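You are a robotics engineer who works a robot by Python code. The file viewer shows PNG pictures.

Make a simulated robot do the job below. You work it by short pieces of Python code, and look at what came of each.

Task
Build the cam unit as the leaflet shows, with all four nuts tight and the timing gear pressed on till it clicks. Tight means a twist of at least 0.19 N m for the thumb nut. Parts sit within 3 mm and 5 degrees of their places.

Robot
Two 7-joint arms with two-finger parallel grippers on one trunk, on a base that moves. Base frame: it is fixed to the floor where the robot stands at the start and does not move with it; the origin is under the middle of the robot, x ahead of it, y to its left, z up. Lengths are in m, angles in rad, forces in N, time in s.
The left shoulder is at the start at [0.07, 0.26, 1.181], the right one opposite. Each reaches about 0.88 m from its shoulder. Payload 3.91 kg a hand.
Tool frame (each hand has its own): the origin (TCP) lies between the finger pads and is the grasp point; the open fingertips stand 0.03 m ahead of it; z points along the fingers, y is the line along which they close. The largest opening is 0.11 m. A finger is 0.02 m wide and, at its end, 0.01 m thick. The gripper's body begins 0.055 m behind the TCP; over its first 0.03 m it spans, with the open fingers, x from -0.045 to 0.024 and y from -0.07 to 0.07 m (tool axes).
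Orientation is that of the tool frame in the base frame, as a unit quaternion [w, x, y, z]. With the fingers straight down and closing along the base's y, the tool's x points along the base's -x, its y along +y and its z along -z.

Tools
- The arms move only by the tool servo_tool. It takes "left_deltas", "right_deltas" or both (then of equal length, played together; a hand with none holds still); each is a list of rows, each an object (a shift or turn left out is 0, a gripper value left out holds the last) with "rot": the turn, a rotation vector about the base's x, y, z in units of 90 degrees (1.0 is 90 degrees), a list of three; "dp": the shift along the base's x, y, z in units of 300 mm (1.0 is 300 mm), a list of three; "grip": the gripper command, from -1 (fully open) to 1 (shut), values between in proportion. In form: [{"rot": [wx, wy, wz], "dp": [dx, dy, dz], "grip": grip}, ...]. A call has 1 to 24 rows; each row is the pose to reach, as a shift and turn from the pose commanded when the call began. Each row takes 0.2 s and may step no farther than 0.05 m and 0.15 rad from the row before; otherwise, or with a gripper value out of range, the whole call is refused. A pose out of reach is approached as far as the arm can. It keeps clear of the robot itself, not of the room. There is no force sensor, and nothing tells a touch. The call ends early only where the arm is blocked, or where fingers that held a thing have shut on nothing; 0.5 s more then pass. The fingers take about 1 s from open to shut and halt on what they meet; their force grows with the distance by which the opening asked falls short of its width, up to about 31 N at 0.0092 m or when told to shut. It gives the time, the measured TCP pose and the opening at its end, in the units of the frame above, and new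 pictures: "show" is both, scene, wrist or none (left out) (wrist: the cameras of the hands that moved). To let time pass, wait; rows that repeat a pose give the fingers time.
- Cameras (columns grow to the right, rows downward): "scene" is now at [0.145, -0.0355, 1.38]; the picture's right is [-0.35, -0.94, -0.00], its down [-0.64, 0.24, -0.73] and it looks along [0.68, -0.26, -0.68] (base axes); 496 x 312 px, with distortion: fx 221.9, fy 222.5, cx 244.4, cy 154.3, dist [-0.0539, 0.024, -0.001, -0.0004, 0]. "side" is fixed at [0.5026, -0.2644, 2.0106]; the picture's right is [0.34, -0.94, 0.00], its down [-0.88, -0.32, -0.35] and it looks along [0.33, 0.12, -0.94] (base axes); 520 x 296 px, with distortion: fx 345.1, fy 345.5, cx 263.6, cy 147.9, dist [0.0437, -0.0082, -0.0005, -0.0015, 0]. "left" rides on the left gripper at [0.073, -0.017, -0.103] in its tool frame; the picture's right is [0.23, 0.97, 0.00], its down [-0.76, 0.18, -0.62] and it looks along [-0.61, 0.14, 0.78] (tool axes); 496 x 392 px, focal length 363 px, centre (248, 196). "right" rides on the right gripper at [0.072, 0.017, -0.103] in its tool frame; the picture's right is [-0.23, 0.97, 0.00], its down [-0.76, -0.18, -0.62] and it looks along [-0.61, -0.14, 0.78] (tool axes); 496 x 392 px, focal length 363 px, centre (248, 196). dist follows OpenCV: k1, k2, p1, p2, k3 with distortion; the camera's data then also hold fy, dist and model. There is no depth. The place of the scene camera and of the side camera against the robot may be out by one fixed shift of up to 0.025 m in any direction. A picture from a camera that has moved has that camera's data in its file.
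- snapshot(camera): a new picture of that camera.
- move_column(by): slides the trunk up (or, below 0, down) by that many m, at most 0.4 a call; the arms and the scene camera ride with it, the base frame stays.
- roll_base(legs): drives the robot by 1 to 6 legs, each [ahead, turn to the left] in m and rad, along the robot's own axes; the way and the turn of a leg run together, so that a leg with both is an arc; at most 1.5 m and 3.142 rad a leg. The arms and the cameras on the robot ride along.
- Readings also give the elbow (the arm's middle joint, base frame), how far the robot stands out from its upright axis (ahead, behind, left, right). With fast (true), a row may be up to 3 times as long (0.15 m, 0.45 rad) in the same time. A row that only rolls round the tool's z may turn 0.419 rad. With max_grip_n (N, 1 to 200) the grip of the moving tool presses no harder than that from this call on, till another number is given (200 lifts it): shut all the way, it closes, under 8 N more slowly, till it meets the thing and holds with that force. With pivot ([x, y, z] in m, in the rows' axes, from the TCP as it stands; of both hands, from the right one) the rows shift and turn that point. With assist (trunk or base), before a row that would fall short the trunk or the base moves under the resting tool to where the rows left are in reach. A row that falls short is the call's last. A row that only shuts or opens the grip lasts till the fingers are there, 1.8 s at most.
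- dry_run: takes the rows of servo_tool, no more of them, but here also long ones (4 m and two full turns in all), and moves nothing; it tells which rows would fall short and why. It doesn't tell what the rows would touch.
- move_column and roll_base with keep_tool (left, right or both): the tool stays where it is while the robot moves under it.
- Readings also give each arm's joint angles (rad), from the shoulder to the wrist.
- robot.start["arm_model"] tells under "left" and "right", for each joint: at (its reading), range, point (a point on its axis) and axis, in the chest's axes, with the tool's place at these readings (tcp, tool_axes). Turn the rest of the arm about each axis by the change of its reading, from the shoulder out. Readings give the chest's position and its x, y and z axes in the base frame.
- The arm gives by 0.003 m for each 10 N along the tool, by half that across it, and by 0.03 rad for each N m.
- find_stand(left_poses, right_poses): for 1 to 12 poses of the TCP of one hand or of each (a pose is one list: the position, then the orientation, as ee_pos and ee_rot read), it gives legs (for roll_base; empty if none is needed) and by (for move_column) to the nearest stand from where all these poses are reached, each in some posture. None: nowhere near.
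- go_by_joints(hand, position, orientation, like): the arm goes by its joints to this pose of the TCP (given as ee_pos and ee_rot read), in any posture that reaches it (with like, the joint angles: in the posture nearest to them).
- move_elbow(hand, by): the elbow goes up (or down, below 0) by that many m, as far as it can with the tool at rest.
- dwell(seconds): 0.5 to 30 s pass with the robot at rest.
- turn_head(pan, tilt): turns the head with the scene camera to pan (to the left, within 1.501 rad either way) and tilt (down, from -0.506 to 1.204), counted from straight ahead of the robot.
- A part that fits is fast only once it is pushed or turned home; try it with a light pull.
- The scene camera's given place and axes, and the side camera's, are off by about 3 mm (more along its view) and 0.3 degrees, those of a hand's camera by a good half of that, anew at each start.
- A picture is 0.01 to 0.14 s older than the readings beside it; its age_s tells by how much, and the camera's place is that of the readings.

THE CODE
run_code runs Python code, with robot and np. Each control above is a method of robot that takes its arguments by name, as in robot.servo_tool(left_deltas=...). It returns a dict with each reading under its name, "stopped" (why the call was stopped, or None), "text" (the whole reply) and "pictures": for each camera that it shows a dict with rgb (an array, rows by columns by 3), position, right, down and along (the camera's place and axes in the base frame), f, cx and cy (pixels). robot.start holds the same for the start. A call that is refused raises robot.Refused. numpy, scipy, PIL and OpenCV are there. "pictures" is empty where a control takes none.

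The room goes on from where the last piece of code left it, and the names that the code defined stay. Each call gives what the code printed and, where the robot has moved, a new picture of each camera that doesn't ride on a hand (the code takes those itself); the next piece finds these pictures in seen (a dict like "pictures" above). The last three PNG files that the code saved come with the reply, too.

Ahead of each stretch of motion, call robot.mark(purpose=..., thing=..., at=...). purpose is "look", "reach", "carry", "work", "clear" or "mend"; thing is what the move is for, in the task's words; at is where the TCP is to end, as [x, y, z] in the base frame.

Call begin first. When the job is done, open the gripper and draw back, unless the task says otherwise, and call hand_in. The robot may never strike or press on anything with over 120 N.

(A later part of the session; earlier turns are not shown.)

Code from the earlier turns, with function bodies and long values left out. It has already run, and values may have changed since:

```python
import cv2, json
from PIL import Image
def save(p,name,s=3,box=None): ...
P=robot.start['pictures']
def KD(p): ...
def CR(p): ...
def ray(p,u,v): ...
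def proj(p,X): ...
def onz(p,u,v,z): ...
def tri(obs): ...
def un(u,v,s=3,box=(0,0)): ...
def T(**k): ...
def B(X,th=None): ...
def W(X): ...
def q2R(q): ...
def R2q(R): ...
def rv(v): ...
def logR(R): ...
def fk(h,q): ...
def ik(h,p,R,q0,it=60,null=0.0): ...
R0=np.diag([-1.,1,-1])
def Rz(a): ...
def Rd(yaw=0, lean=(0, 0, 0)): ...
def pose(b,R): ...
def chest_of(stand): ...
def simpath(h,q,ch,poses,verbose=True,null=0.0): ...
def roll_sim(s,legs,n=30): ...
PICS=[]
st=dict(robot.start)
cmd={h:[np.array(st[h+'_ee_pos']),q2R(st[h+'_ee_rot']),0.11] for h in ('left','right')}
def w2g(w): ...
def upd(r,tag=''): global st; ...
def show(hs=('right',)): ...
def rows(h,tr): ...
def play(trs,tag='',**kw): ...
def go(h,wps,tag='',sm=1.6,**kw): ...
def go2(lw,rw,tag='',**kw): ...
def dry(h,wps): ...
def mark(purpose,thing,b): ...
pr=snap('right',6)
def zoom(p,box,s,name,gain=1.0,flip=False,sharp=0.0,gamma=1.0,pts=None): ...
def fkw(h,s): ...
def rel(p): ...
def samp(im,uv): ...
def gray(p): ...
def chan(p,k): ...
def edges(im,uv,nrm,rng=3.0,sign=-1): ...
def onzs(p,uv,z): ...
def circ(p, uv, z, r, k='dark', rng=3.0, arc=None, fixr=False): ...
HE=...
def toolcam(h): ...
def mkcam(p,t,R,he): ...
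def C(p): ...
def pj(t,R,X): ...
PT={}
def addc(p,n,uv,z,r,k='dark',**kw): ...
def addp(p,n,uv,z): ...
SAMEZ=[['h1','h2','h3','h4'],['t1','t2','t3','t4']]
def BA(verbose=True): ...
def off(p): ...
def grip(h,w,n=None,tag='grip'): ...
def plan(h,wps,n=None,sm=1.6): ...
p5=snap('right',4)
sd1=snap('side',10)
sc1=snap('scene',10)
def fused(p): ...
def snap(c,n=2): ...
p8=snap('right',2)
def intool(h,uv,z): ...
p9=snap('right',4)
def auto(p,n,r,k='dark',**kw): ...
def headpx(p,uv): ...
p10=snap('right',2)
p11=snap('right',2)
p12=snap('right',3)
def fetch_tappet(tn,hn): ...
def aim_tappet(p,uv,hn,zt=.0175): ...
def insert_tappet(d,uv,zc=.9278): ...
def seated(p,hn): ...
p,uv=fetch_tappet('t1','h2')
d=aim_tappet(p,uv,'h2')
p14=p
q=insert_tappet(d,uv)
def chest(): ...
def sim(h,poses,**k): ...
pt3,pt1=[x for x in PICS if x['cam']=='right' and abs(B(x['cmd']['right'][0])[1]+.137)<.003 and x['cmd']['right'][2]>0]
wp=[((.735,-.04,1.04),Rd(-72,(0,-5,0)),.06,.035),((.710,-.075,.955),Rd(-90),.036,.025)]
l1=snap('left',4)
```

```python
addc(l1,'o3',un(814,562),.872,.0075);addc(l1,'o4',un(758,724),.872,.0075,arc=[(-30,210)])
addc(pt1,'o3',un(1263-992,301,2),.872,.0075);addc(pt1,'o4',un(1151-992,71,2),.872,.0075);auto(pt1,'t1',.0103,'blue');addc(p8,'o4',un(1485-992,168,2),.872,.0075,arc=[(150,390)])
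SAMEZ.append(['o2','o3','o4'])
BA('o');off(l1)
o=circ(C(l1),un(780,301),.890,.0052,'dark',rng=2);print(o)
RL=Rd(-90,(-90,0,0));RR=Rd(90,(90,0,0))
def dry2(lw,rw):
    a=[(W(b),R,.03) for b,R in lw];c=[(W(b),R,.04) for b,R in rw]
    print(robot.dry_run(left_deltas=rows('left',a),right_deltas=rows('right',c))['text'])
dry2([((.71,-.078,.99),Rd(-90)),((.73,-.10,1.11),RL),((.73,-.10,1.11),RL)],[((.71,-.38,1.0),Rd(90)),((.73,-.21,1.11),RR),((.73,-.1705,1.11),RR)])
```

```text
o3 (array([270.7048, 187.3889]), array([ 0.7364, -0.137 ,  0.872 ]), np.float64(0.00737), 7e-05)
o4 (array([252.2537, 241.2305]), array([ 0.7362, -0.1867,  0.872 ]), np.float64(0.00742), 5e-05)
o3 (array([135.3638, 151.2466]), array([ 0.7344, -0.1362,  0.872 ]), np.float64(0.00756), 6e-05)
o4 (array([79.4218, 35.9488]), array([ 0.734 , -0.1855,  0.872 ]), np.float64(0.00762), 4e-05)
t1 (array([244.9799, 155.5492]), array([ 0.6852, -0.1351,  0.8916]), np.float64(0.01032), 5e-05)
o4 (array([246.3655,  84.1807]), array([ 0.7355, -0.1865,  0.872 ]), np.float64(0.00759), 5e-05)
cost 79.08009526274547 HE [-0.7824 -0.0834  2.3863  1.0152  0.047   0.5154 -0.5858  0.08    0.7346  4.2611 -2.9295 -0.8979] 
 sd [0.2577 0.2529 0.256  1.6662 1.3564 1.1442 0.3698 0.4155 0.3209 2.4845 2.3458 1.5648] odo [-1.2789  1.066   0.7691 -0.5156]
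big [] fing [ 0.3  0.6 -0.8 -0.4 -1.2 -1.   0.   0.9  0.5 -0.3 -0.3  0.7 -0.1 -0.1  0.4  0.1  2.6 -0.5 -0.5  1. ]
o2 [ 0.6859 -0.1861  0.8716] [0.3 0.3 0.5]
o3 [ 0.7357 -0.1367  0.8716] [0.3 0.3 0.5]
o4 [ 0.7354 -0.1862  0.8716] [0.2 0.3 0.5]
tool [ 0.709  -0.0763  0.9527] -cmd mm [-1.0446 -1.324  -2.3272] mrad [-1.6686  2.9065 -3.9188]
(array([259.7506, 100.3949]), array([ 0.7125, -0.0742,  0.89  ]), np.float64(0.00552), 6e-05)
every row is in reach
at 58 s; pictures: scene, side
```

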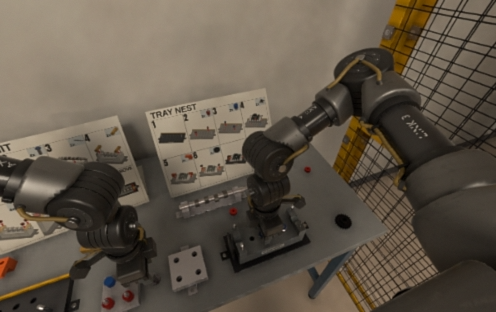

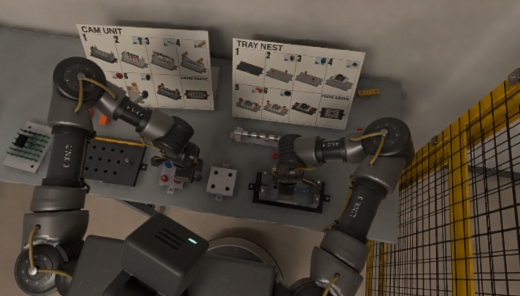

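```python
print(circ(C(l1),un(779,220),.855,.012,'dark',arc=[(-30,210)]))
cmd['left'][0]=cmd['left'][0]+W((-.0006,-.0012,-.0022));cmd['left'][1]=rv(W((-.0005,.0028,-.0035)))@cmd['left'][1]
cmd['right'][0]=cmd['right'][0]+W((.0004,.0010,.0004))
go('left',[((.7122,-.075,.935),Rd(-90),None,.015),((.7122,-.075,.902),None,None,.014)],'left down')
l2=snap('left',2);off(l2);o=circ(C(l2),proj(C(l2),W((.7122,-.075,.889)))[0],.889,.0054,'dark',rng=2.5);print(o);e=intool('left',o[0],.013);print(e)
assert abs(e[0])<.003 and abs(e[1])<.0025
grip('left',0.0,20)
l3=snap('left',2);o=circ(C(l3),o[0],.889,.0054,'dark',rng=2.5);e=intool('left',o[0],.013);print(o,e)
save(np.hstack([l2['rgb'][:260],l3['rgb'][:260]]),'a.png',2)
```

```text
(array([261.5078,  76.1772]), array([ 0.7145, -0.0749,  0.855 ]), np.float64(0.01407), 0.00025)
left t 59.4 tcp [ 0.7118 -0.0753  0.9024] err mm [-0.4 -0.3  0.4] rot err mrad [-2.5  3.1 -4.4] w 0.0371 
   q [1.684, 0.185, -2.224, 2.082, -0.953, -0.19, 1.803] elbow [0.7669 0.108  1.3042] chest [ 0.3183 -0.1935  1.2813]
tool [ 0.7129 -0.0751  0.9023] -cmd mm [ 0.6961 -0.0967  0.3144] mrad [-2.3581  2.5334 -4.0716]
(array([253.2826, 157.1502]), array([ 0.7133, -0.0745,  0.889 ]), np.float64(0.00549), 7e-05)
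[0.0008 0.0004 0.013 ]
left t 61.1 tcp [ 0.7115 -0.0754  0.9029] err mm [-0.7 -0.4  0.9] rot err mrad [4.4 1.  5.6] w 0.013 
   q [1.686, 0.178, -2.224, 2.082, -0.962, -0.19, 1.82] elbow [0.7678 0.1043 1.3058] chest [ 0.3182 -0.1935  1.2813]
(array([251.926 , 155.4208]), array([ 0.7123, -0.0739,  0.889 ]), np.float64(0.00548), 6e-05) [ 0.0014 -0.0002  0.013 ]
at 61 s; pictures: scene, side, a.png
```

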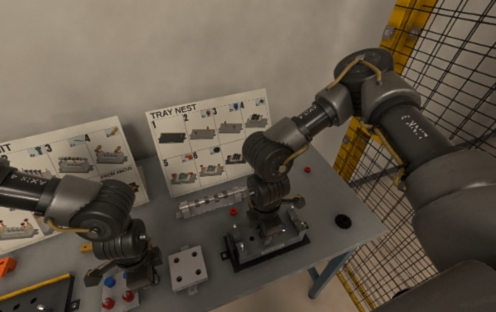

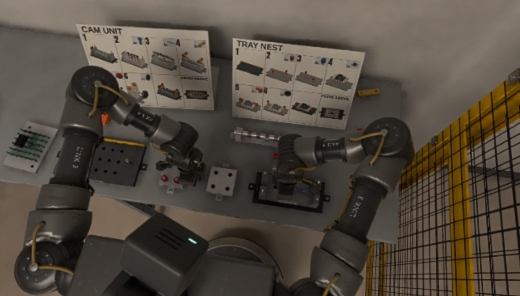

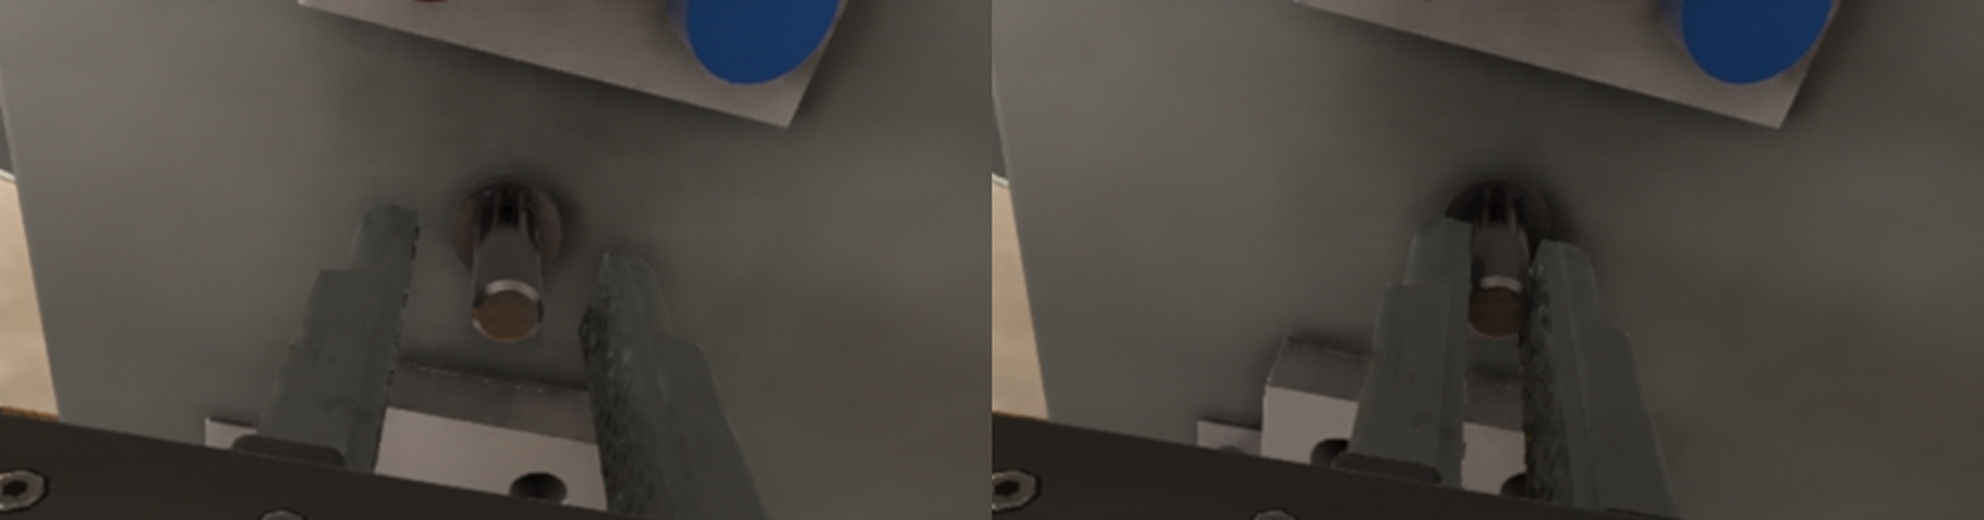

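```python
mark('mend','tappet',(.73,-.17,1.11))
go2([((.7122,-.075,.96),None,None,.025),((.73,-.10,1.11),RL)],[((.7098,-.38,.995),None,None,.028),((.73,-.205,1.109),RR,.042)],'face')
l4=snap('left',2);r4=snap('right',3);off(l4);off(r4)
save(np.hstack([l4['rgb'][:260],r4['rgb'][:260]]),'a.png',2)
def TC(p):
    # picture with the camera placed in a tool frame turned to look down (x -> -x, z -> -z)
    return mkcam(p,np.zeros(3),R0,HE[p['cam']])
def tcirc(p,uv,z,r,k,**kw):
    o=circ(TC(p),uv,-z,r,k,**kw);return o[0],R0@W(o[1]),o[2],o[3]
tl,Rl=C(l4)['tool'];tr,Rr=C(r4)['tool'];hd=Rr.T@(tl+Rl@np.array([.0014,-.0002,.053])-tr);print('head in right tool',hd)
print(tcirc(r4,proj(toolcam('right'),hd)[0],hd[2],.0102,'blue',rng=5))
```

```text
left t 64.8 tcp [ 0.7297 -0.1005  1.1103] err mm [-0.3 -0.5  0.3] rot err mrad [ 5.7  6.5 -3.7] w 0.013 
   q [1.285, 0.983, -1.836, 2.166, 0.157, 0.389, 1.129] elbow [0.6139 0.3612 1.2075] chest [ 0.3182 -0.1934  1.2814]
right t 64.8 tcp [ 0.7309 -0.2056  1.1094] err mm [ 0.9 -0.6  0.4] rot err mrad [ 0.  -0.   1.3] w 0.0429 
   q [1.161, 0.75, -1.656, 2.135, 0.061, 0.199, 1.114] elbow [ 0.6551 -0.693   1.1634] chest [ 0.3182 -0.1934  1.2814]
tool [ 0.731  -0.1002  1.1096] -cmd mm [ 0.9728 -0.215  -0.4225] mrad [ 5.4612  5.3933 -1.061 ]
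tool [ 0.7307 -0.2049  1.1091] -cmd mm [0.6849 0.0798 0.0928] mrad [ 2.5184 -0.1761  1.9113]
head in right tool [ 0.0013 -0.0001  0.0517]
(array([247.0837, 112.888 ]), array([0.0008, 0.0007, 0.0517]), np.float64(0.01007), 4e-05)
at 65 s; pictures: scene, side, a.png
```

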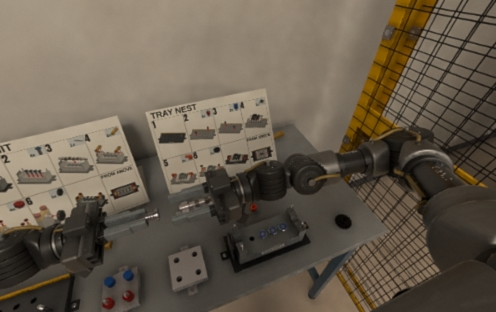

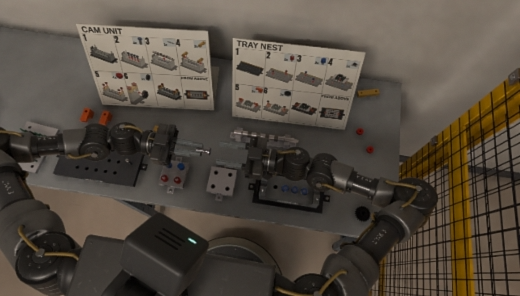

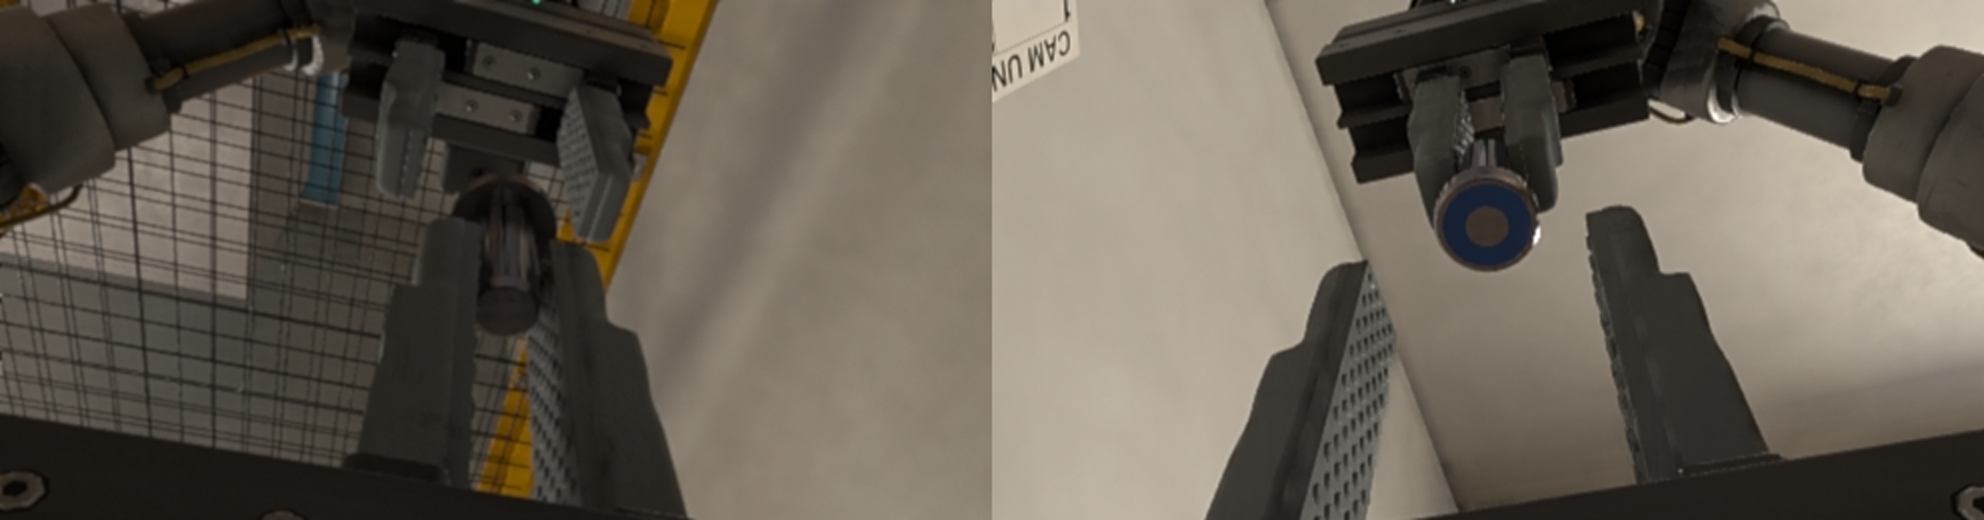

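```python
go('right',[((.7295,-.1695,1.109),None,None,.012)],'take')
r5=snap('right',2);o=tcirc(r5,(245,155),.0175,.0102,'blue',rng=4);print(o)
assert abs(o[1][0])<.003 and abs(o[1][1])<.002 and abs(o[2]-.0102)<.0003
grip('right',0.0,25)
r6=snap('right',2);o=tcirc(r6,o[0],.0175,.0102,'blue');print(o)
assert st['right_width']>.022
grip('left',.04,200)
r7=snap('right',3);o=tcirc(r7,o[0],.0175,.0102,'blue');print(o)
save(np.hstack([r6['rgb'][:260,100:400],r7['rgb'][:260,100:400]]),'a.png',3)
```

```text
right t 66.2 tcp [ 0.7307 -0.1691  1.1077] err mm [ 1.2  0.4 -1.3] rot err mrad [3.1 0.7 2.4] w 0.0429 
   q [1.162, 0.651, -1.665, 2.11, 0.073, 0.124, 1.114] elbow [ 0.6752 -0.6616  1.1547] chest [ 0.3186 -0.1937  1.2818]
(array([246.0738, 157.1235]), array([-0.001 , -0.0001,  0.0175]), np.float64(0.01021), 4e-05)
right t 67.4 tcp [ 0.7311 -0.1694  1.1077] err mm [ 1.6  0.1 -1.3] rot err mrad [-0.4 -4.   1.3] w 0.0236 
   q [1.164, 0.651, -1.665, 2.108, 0.072, 0.122, 1.114] elbow [ 0.6776 -0.6596  1.1527] chest [ 0.3185 -0.1939  1.2818]
(array([246.7767, 157.8825]), array([-0.0014,  0.0001,  0.0175]), np.float64(0.01019), 5e-05)
left t 68.2 tcp [ 0.7318 -0.0999  1.1101] err mm [1.8 0.1 0.1] rot err mrad [ 4.  -0.4 -2.6] w 0.04 
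   q [1.279, 0.981, -1.836, 2.162, 0.161, 0.393, 1.121] elbow [0.6147 0.3618 1.2072] chest [ 0.3185 -0.1938  1.2818]
(array([246.7837, 157.9099]), array([-0.0015,  0.0001,  0.0175]), np.float64(0.0102), 3e-05)
at 68 s; pictures: scene, side, a.png
```

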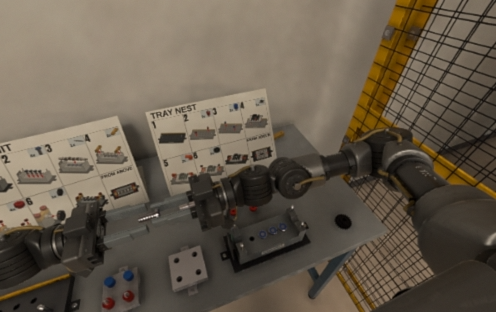

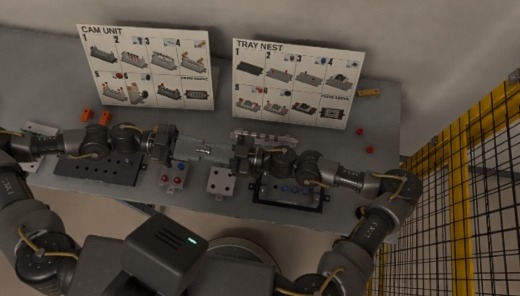

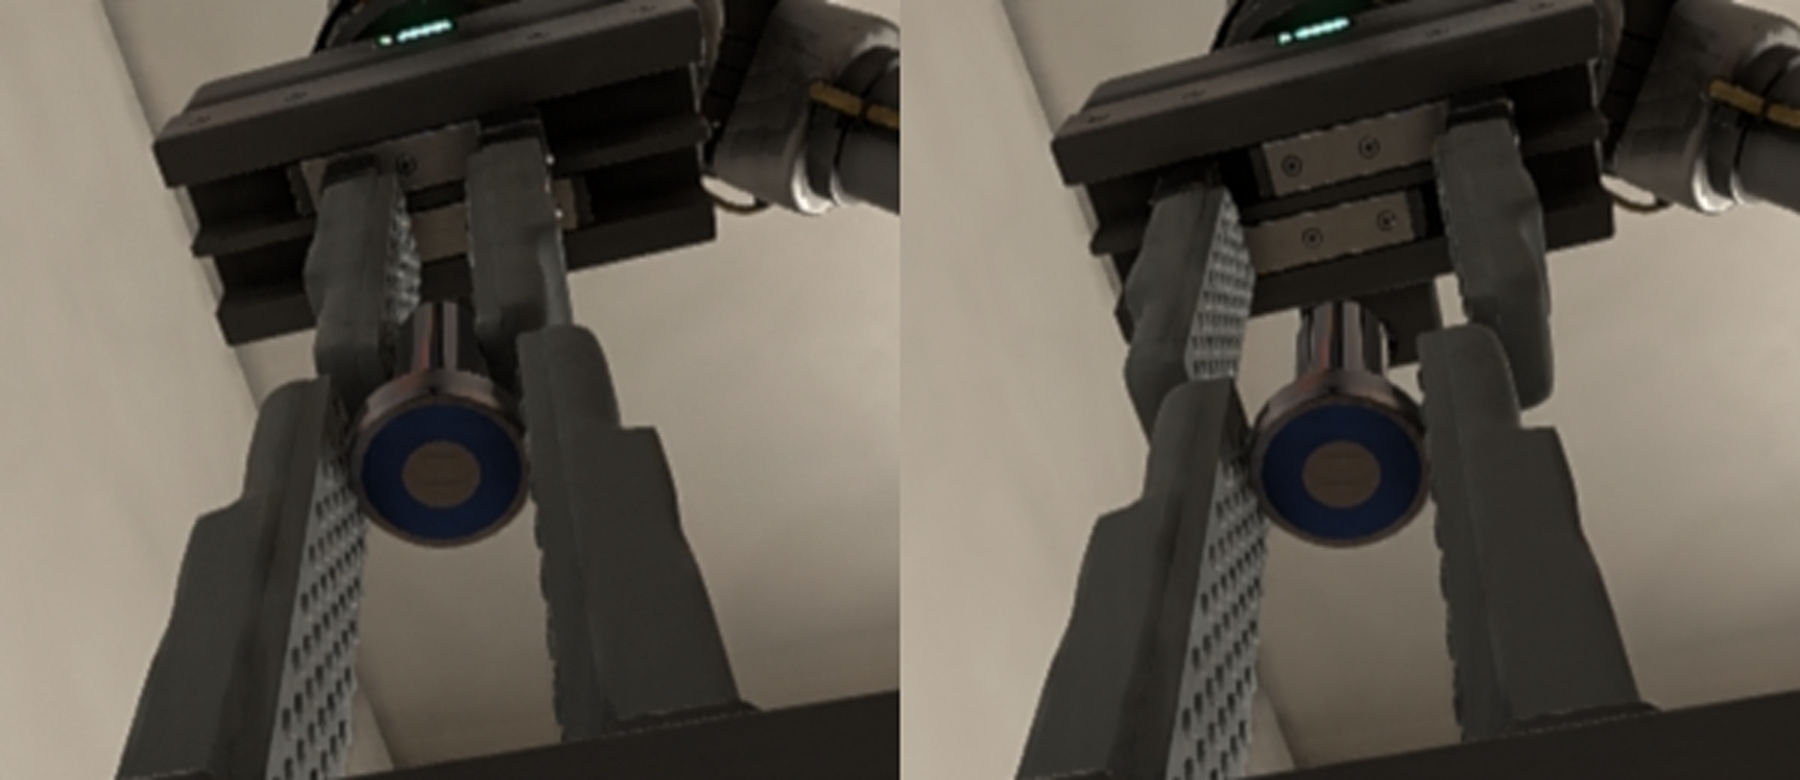

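```python
a,b=[B(onz(C(P['left']),*un(*uv),.864)) for uv in [(793,517),(895,535)]];c1=(a+b)/2;y1=np.degrees(np.arctan2(*(a-b)[1::-1]));print(a,b,c1,y1,np.linalg.norm(a-b))
assert -115<y1<-75
h=B(PT['h1']);g=(h[0]+.0001,h[1]-.0016)
mark('carry','tappet',(h[0],h[1],.928))
go2([((.73,-.07,1.11),None,None,.015),((.82,.04,1.03),Rd(y1,(-20,0,0)),.044,.035),((c1[0],c1[1],.955),Rd(y1),None,.02)],
    [((.7295,-.19,1.109),None,None,.01),((.712,-.335,1.045),Rd(90,(10,0,0)),None,.03),((g[0],g[1],1.01),Rd(90),None,.02),((g[0],g[1],.9645),None,None,.016)],'to h1')
p16=snap('right',3);uv=headpx(p16,o[0]);print(uv-o[0]);d=aim_tappet(p16,uv,'h1');l5=snap('left',5)
def ring(c,r,ax=2,n=24):
    a=np.linspace(0,2*np.pi,n,endpoint=False);v=np.roll(np.c_[np.cos(a),np.sin(a),0*a],ax-2,1);return np.array(c)+r*v
ims=[]
for pp in (p14,p16):
    e=intool('right',headpx(pp,uv),.0175);ims.append(zoom(pp,(215,75,280,135),12,None,2.0,sharp=.7,pts=proj(toolcam('right'),ring(e+[0,0,.039],.0065))))
save(np.hstack(ims),'a.png',1);save(p16,'b.png',2);save(l5,'c.png',2)
```

```text
[0.8595 0.0543 0.864 ] [0.8694 0.11   0.864 ] [0.8645 0.0821 0.864 ] -100.0959272396968 0.0566309211076653
left t 72.7 tcp [0.8642 0.0823 0.9555] err mm [-0.2  0.2  0.5] rot err mrad [ 0.6 -4.4 -1. ] w 0.0427 
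   q [1.777, 0.548, -2.187, 1.672, -1.047, 0.12, 0.932] elbow [0.7254 0.2389 1.3338] chest [ 0.3174 -0.1948  1.2816]
right t 72.7 tcp [ 0.7107 -0.3505  0.9642] err mm [ 0.2 -1.1 -0.3] rot err mrad [0.  0.  5.6] w 0.0236 
   q [1.775, 0.326, -2.089, 2.217, -1.091, -0.105, 1.801] elbow [ 0.7451 -0.5535  1.3421] chest [ 0.3174 -0.1948  1.2816]
[-0.1255 -0.1718]
h1 (array([246.6595, 103.0641]), array([ 0.7103, -0.348 ,  0.896 ]), 0.0072, 6e-05)
hole-tip mm [  0.1726   0.5338 -11.0952]
at 73 s; pictures: scene, side, a.png, b.png, c.png
```

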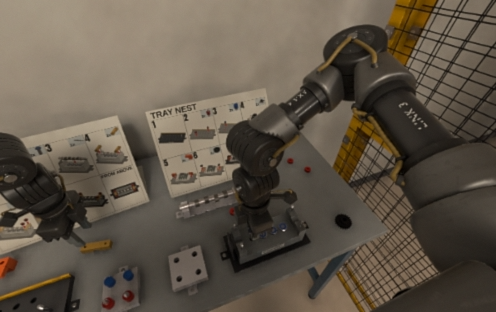

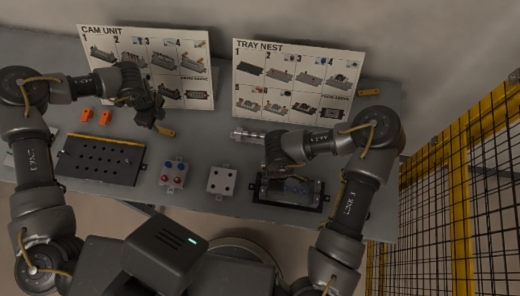

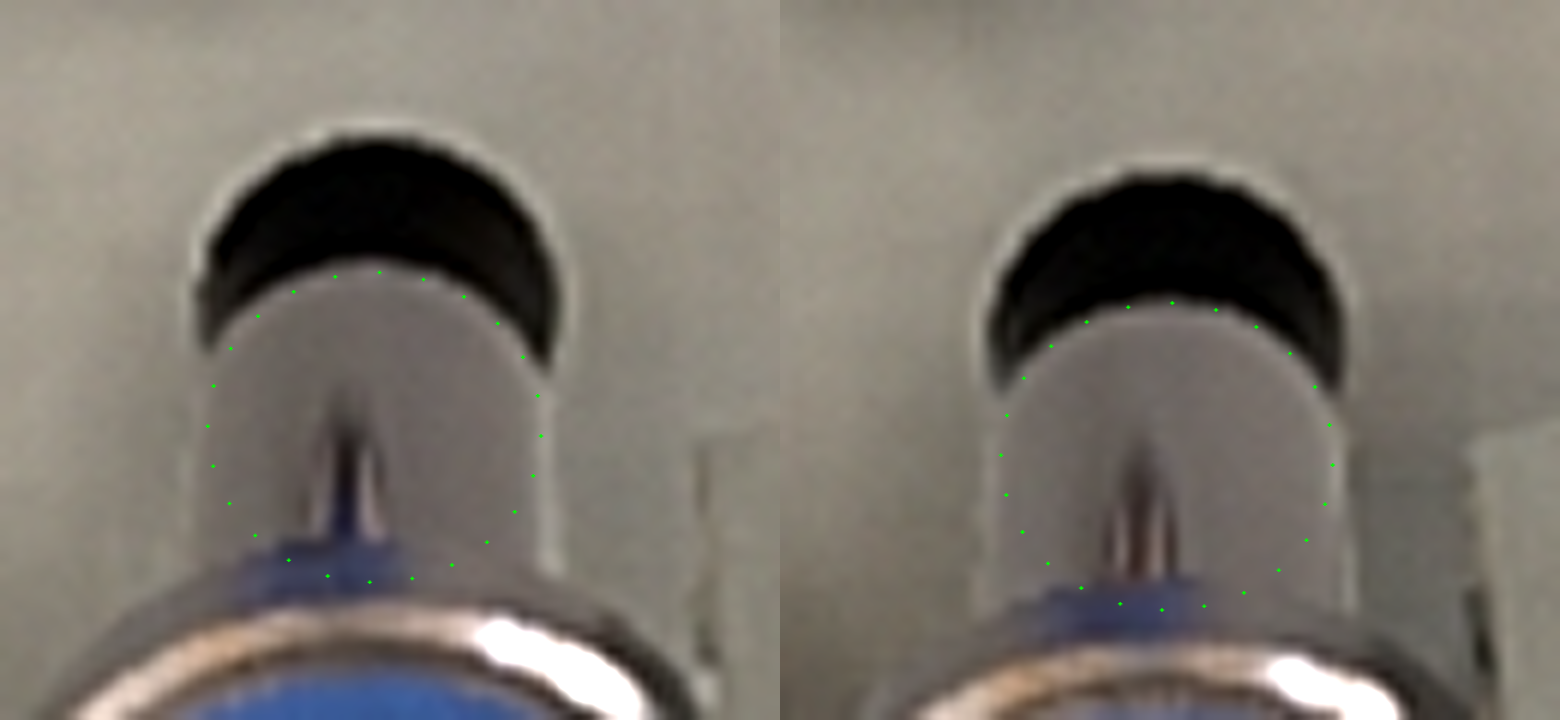

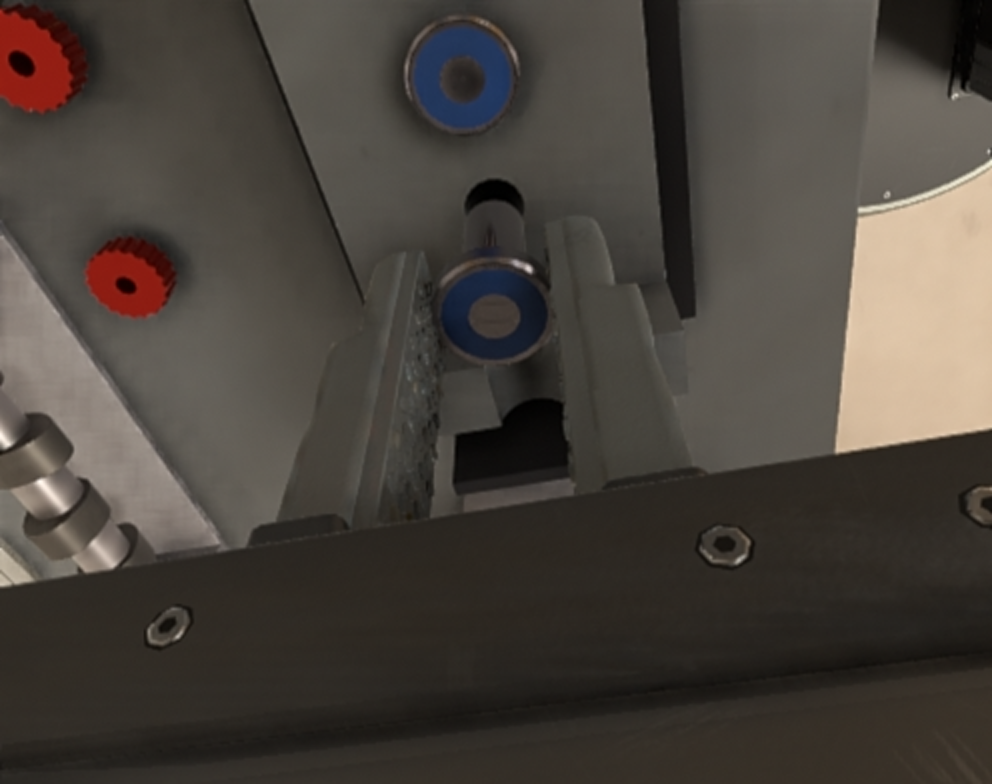

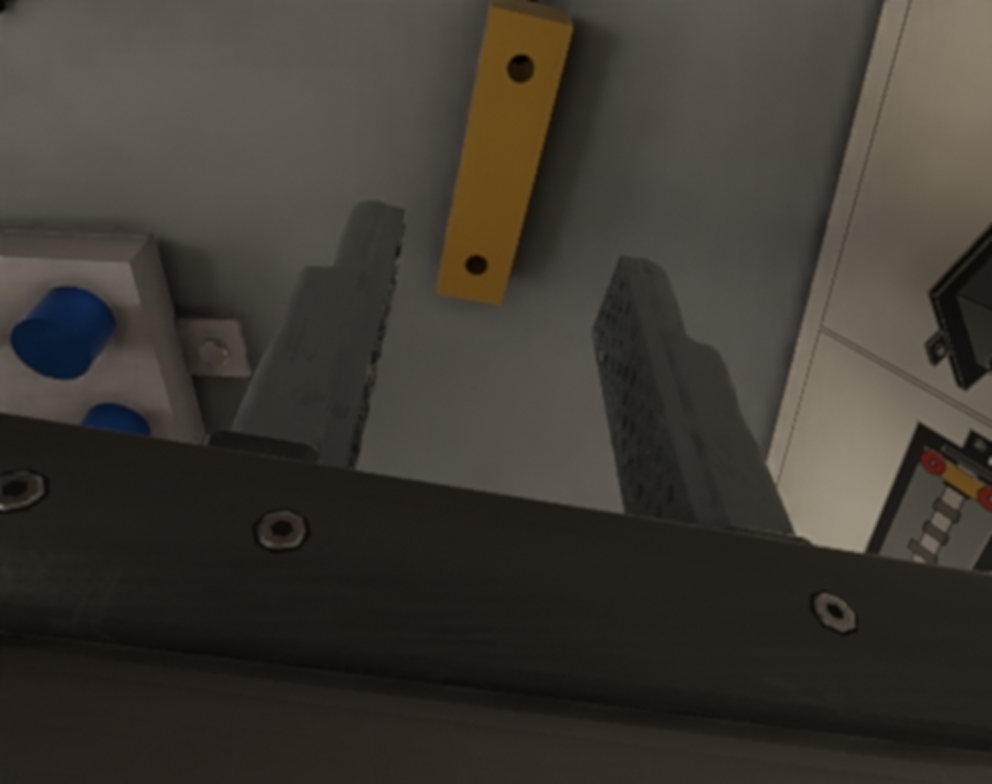

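```python
q=insert_tappet(d-[0,.0004,0],uv,.9282);seated(q,'h1');p17=q
save(q,'a.png',2)
zoom(p9,(0,170,130,295),9,'b.png',1.3,sharp=.7)
zoom(P['left'],(70,160,145,210),14,'c.png',1.3,sharp=.7)
```

```text
right t 74.5 tcp [ 0.7111 -0.3505  0.9285] err mm [ 0.4 -1.2  0.3] rot err mrad [0.  0.  5.6] w 0.0236 
   q [1.688, 0.316, -2.119, 2.159, -1.077, -0.178, 1.754] elbow [ 0.7531 -0.5531  1.3042] chest [ 0.3179 -0.1949  1.2817]
slip [ 0.0447 -0.0386]
right t 75.1 tcp [ 0.7112 -0.3504  0.9284] err mm [ 0.5 -1.2  0.2] rot err mrad [-1.3  1.5  5.6] w 0.0394 
   q [1.688, 0.316, -2.119, 2.159, -1.077, -0.178, 1.754] elbow [ 0.7524 -0.5507  1.3067] chest [ 0.3176 -0.1948  1.2817]
seated (array([247.6512, 144.7665]), array([ 0.7101, -0.3494,  0.902 ]), np.float64(0.01021), 3e-05)
at 75 s; pictures: scene, side, a.png, b.png, c.png
```

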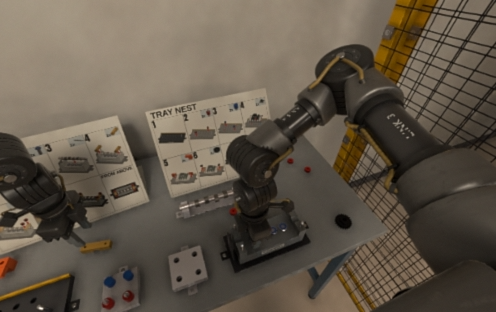

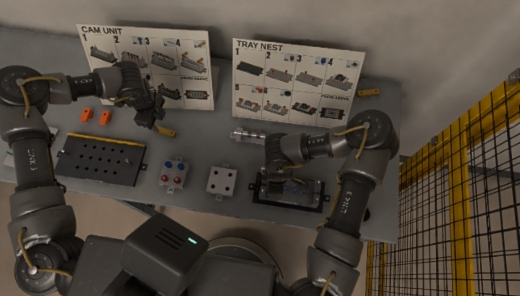

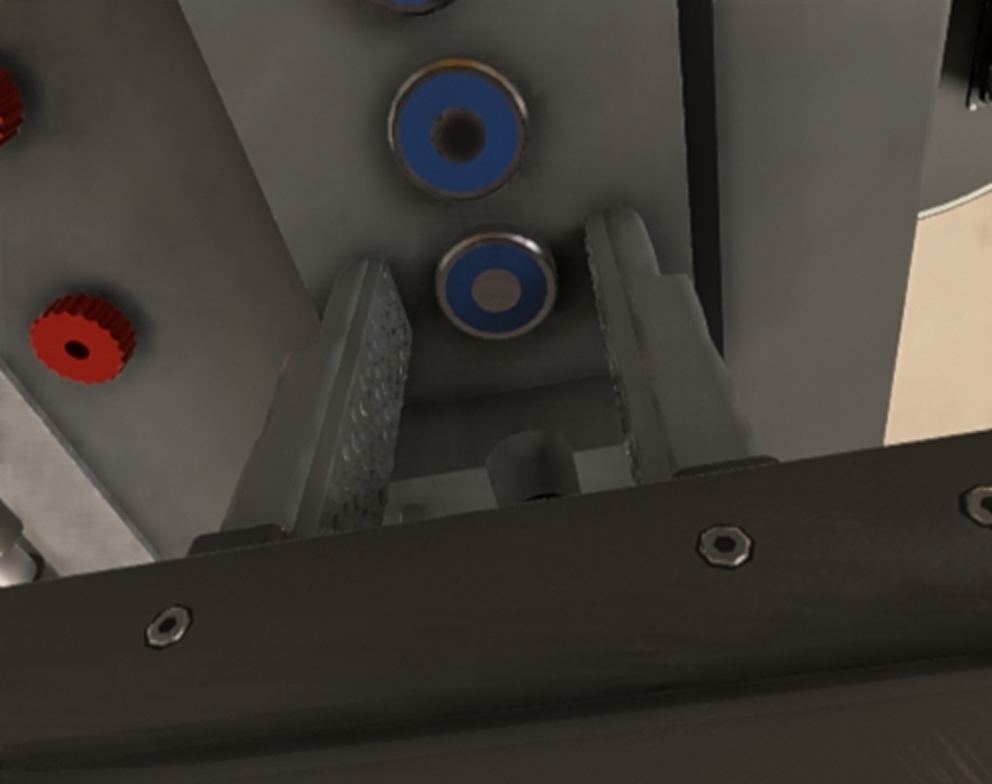

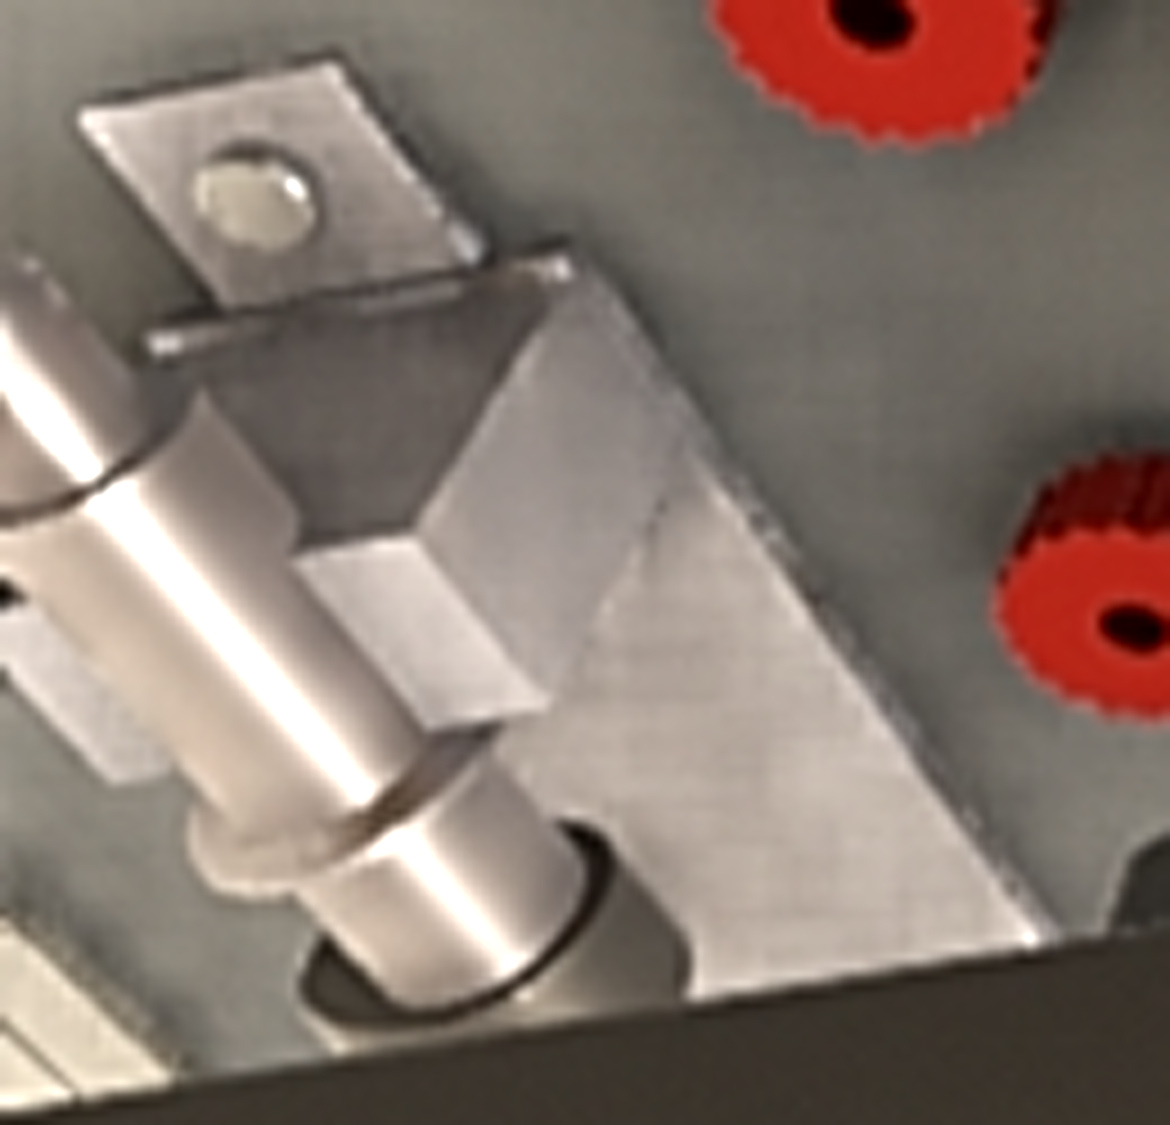

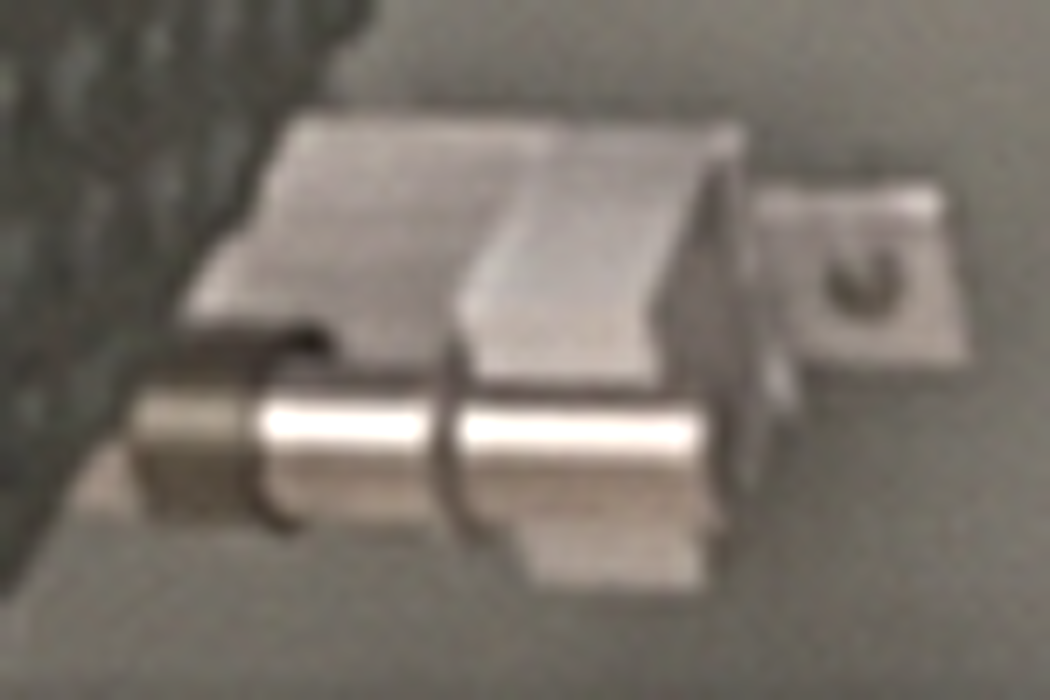

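```python
def T3(*obs):
    X,e=tri([(C(p),*uv) for p,uv in obs]);return B(X),(e*1e3).round(2)
print('rest',T3((p5,un(280,402,7,(0,85))),(p9,un(418,536,9,(0,170))),(pr,un(817,699))))
print('rest',T3((p5,un(383,560,7,(0,85))),(p9,un(553,703,9,(0,170))),(pr,un(871,702))))
z=T3((p5,un(383,560,7,(0,85))),(p9,un(553,703,9,(0,170))),(pr,un(871,702)))[0][2]
print('back',B(onz(C(p9),*un(115,785,9,(0,170)),z)))
for uv in [(455,305),(648,312),(535,586),(706,590)]: print('left rest',B(onz(C(P['left']),*un(*uv,14,(70,160)),z)))
for n,obs in {'pRBo':[(p9,un(56,133,6,(105,0))),(p12,un(152,108,2))],'pRsB':[(p9,un(612,340,6,(105,0))),(p10,un(308,218,3,(100,0))),(p11,un(290,287,3,(100,0))),(pr,un(539,269))],'pRsF':[(p9,un(883,276,6,(105,0))),(p10,un(460,183,3,(100,0))),(p11,un(464,247,3,(100,0))),(pr,un(540,198))],'pRFi':[(p9,un(1351,166,6,(105,0))),(p10,un(722,123,3,(100,0))),(p11,un(768,183,3,(100,0))),(pr,un(544,66))],'pLFi':[(p5,un(1065,664,8,(200,100))),(pr,un(1161,143))],'pLFo':[(p5,un(1079,845,8,(200,100))),(pr,un(1240,151))]}.items():
    print(n,T3(*obs))
```

```text
rest (array([ 0.8695, -0.3747,  0.8844]), array([0.1 , 0.46, 0.52]))
rest (array([ 0.8698, -0.3547,  0.8839]), array([0.39, 0.39, 0.23]))
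back [ 0.9099 -0.3544  0.8839]
left rest [ 0.872  -0.1998  0.8839]
left rest [ 0.8722 -0.1784  0.8839]
left rest [ 0.9126 -0.1992  0.8839]
left rest [ 0.9125 -0.1794  0.8839]
pRBo (array([ 0.7495, -0.4935,  0.9192]), array([0.01, 0.01]))
pRsB (array([ 0.7186, -0.4732,  0.9196]), array([0.12, 0.12, 0.28, 0.51]))
pRsF (array([ 0.7001, -0.4733,  0.9199]), array([0.08, 0.09, 0.09, 0.1 ]))
pRFi (array([ 0.6694, -0.473 ,  0.92  ]), array([0.06, 0.14, 0.17, 0.23]))
pLFi (array([ 0.6705, -0.3187,  0.921 ]), array([0.05, 0.05]))
pLFo (array([ 0.6705, -0.2972,  0.9193]), array([0.14, 0.14]))
at 75 s; pictures: none, as the robot has not moved
```

```python
b=B(cmd['right'][0]);mark('reach','camshaft',(.889,-.292,.90))
go('right',[((b[0],b[1],.985),None,None,.028),((.80,-.335,1.005),None,.05,.035),((.888,-.293,.97),Rd(89.4),.054,.03)],'pre shaft',sm=2.2)
p18=snap('right',4);save(p18,'a.png');off(p18)
```

```text
right t 78.0 tcp [ 0.8879 -0.2928  0.971 ] err mm [-0.1  0.2  1. ] rot err mrad [-2.8  0.3 -1.1] w 0.055 
   q [1.751, 0.103, -2.115, 1.412, -1.079, 0.257, 1.325] elbow [ 0.763  -0.4729  1.333 ] chest [ 0.3176 -0.1948  1.2818]
tool [ 0.8877 -0.2934  0.9706] -cmd mm [-0.2781 -0.3588  0.6377] mrad [-2.7185  0.0951  0.2063]
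at 78 s; pictures: scene, side, a.png
```

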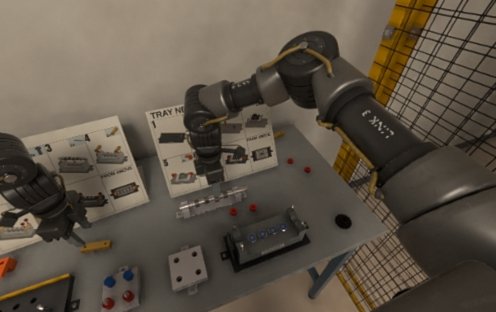

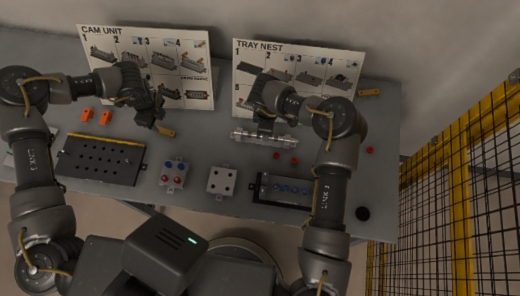

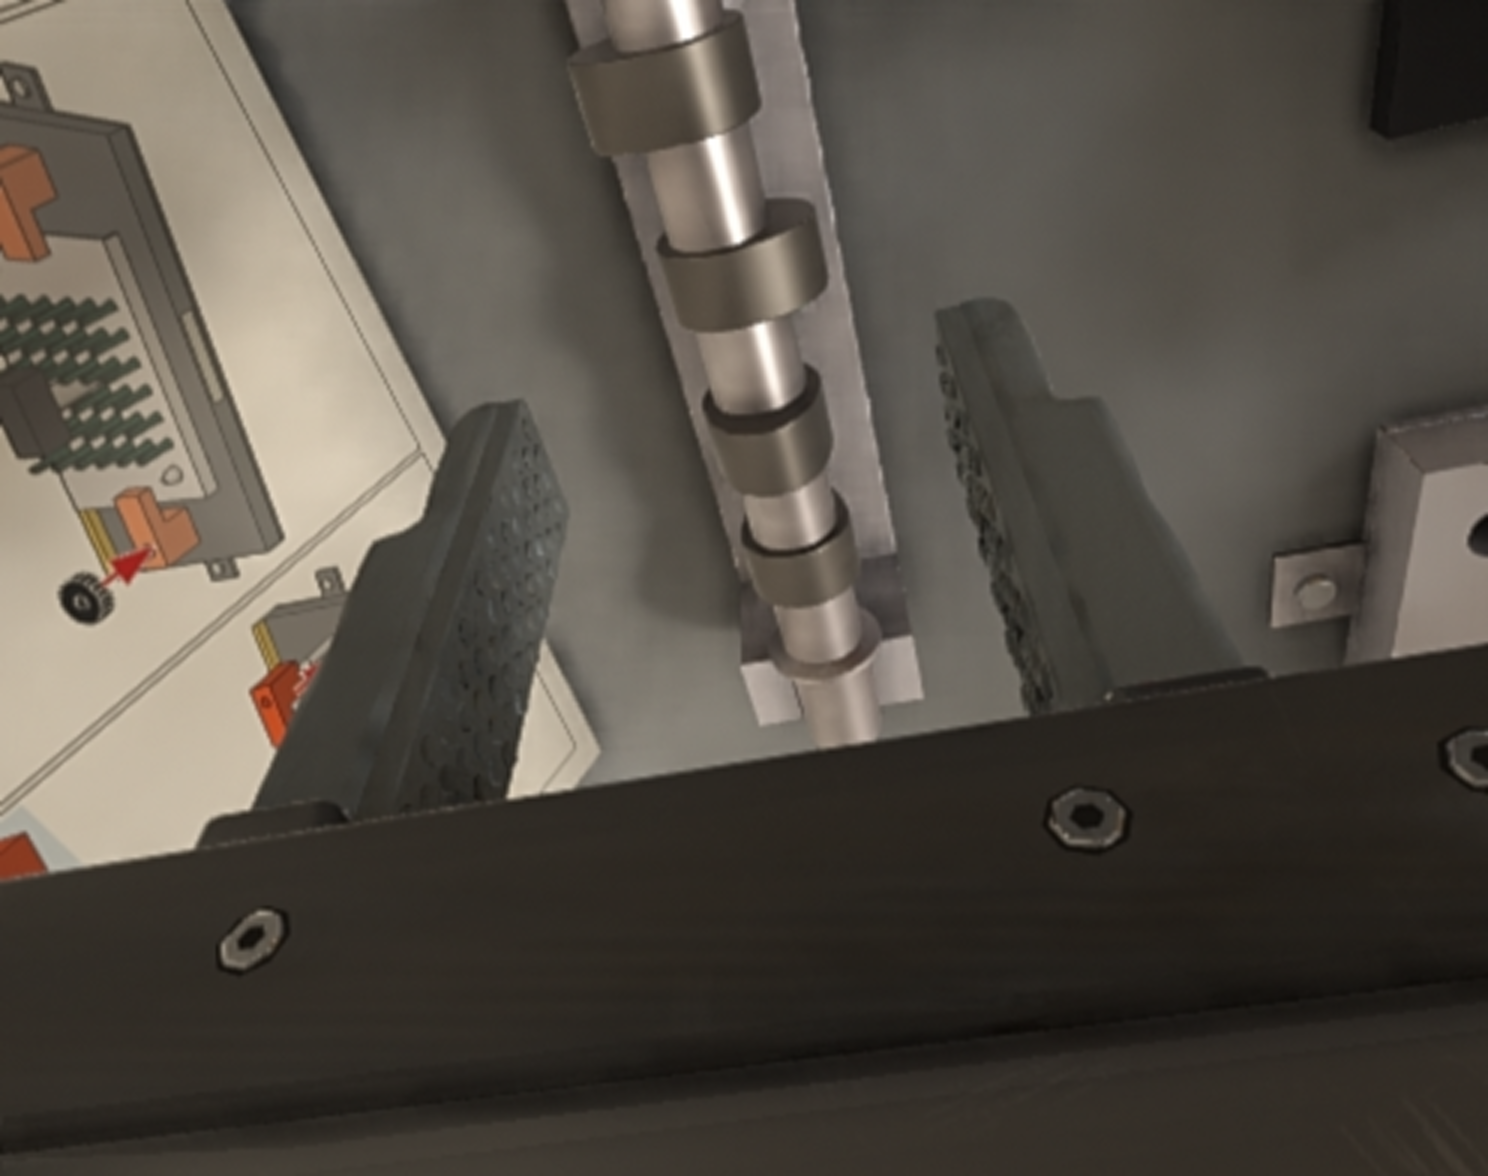

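```python
def ortho(p,z,d0,d1,l0,l1,res=2e-4,gain=1.3,grid=.01,name=None,c=None):
    # rows: d decreasing; columns: l decreasing (as seen by the robot)
    ds=np.arange(d1,d0,-res);ls=np.arange(l1,l0,-res);L,D=np.meshgrid(ls,ds)
    c=c or (C(p) if p['cam'] in HE else p);X=W(np.stack([D,L,0*D+z],-1)).reshape(-1,3)
    uv=(pj(c['position'],CR(c),X) if p['cam'] in HE else proj(c,X)).reshape(*D.shape,2)
    im=np.clip(samp(p.get('f32',p['rgb']).astype(np.float32),uv)*gain,0,255).astype(np.uint8)
    for a in np.arange(np.ceil(d0/grid),d1/grid)*grid:
        for b in np.arange(np.ceil(l0/grid),l1/grid)*grid: cv2.circle(im,(int(round((l1-b)/res)),int(round((d1-a)/res))),1,(0,255,0),-1)
    if name: Image.fromarray(im).save(name)
    return im
a=ortho(p18,.885,.865,.915,-.42,-.16);b=ortho(p5,.885,.865,.915,-.42,-.16);c=ortho(p9,.885,.865,.915,-.42,-.16)
save(np.vstack([a,b,c]),'a.png',1)
for uv in [(741,663),(912,635),(758,725),(923,699)]: print(B(onz(C(p18),*un(*uv),.884)))
for a,b in [((607,25),(722,8)),((652,175),(761,165)),((703,365),(802,350)),((747,510),(833,500)),((777,620),(857,605)),((815,735),(880,722))]:
    x,y=[B(onz(C(p18),*un(*uv),.885)) for uv in (a,b)];print((x+y)/2,x[0]-y[0])
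pts=np.vstack([proj(C(p18),W(ring((.8902,-.2768+s,.885),r,1,36)[:])) for s,r in [(-.054,.008),(-.022,.008),(.010,.008),(.042,.008),(.073,.008),(.075,.012)]])
zoom(p18,(180,0,320,255),6,'b.png',1.2,sharp=.5,pts=pts)
```

```text
[ 0.9107 -0.1992  0.884 ]
[ 0.8708 -0.1983  0.884 ]
[ 0.9115 -0.1784  0.884 ]
[ 0.8711 -0.1776  0.884 ]
[ 0.8897 -0.3339  0.885 ] 0.01795419810093779
[ 0.8894 -0.3099  0.885 ] 0.01820982415400696
[ 0.8899 -0.2746  0.885 ] 0.018752733911478803
[ 0.8901 -0.2404  0.885 ] 0.017777516659818526
[ 0.8904 -0.2108  0.885 ] 0.018178000435300823
[ 0.8904 -0.173   0.885 ] 0.016205191146590137
at 78 s; pictures: a.png, b.png
```

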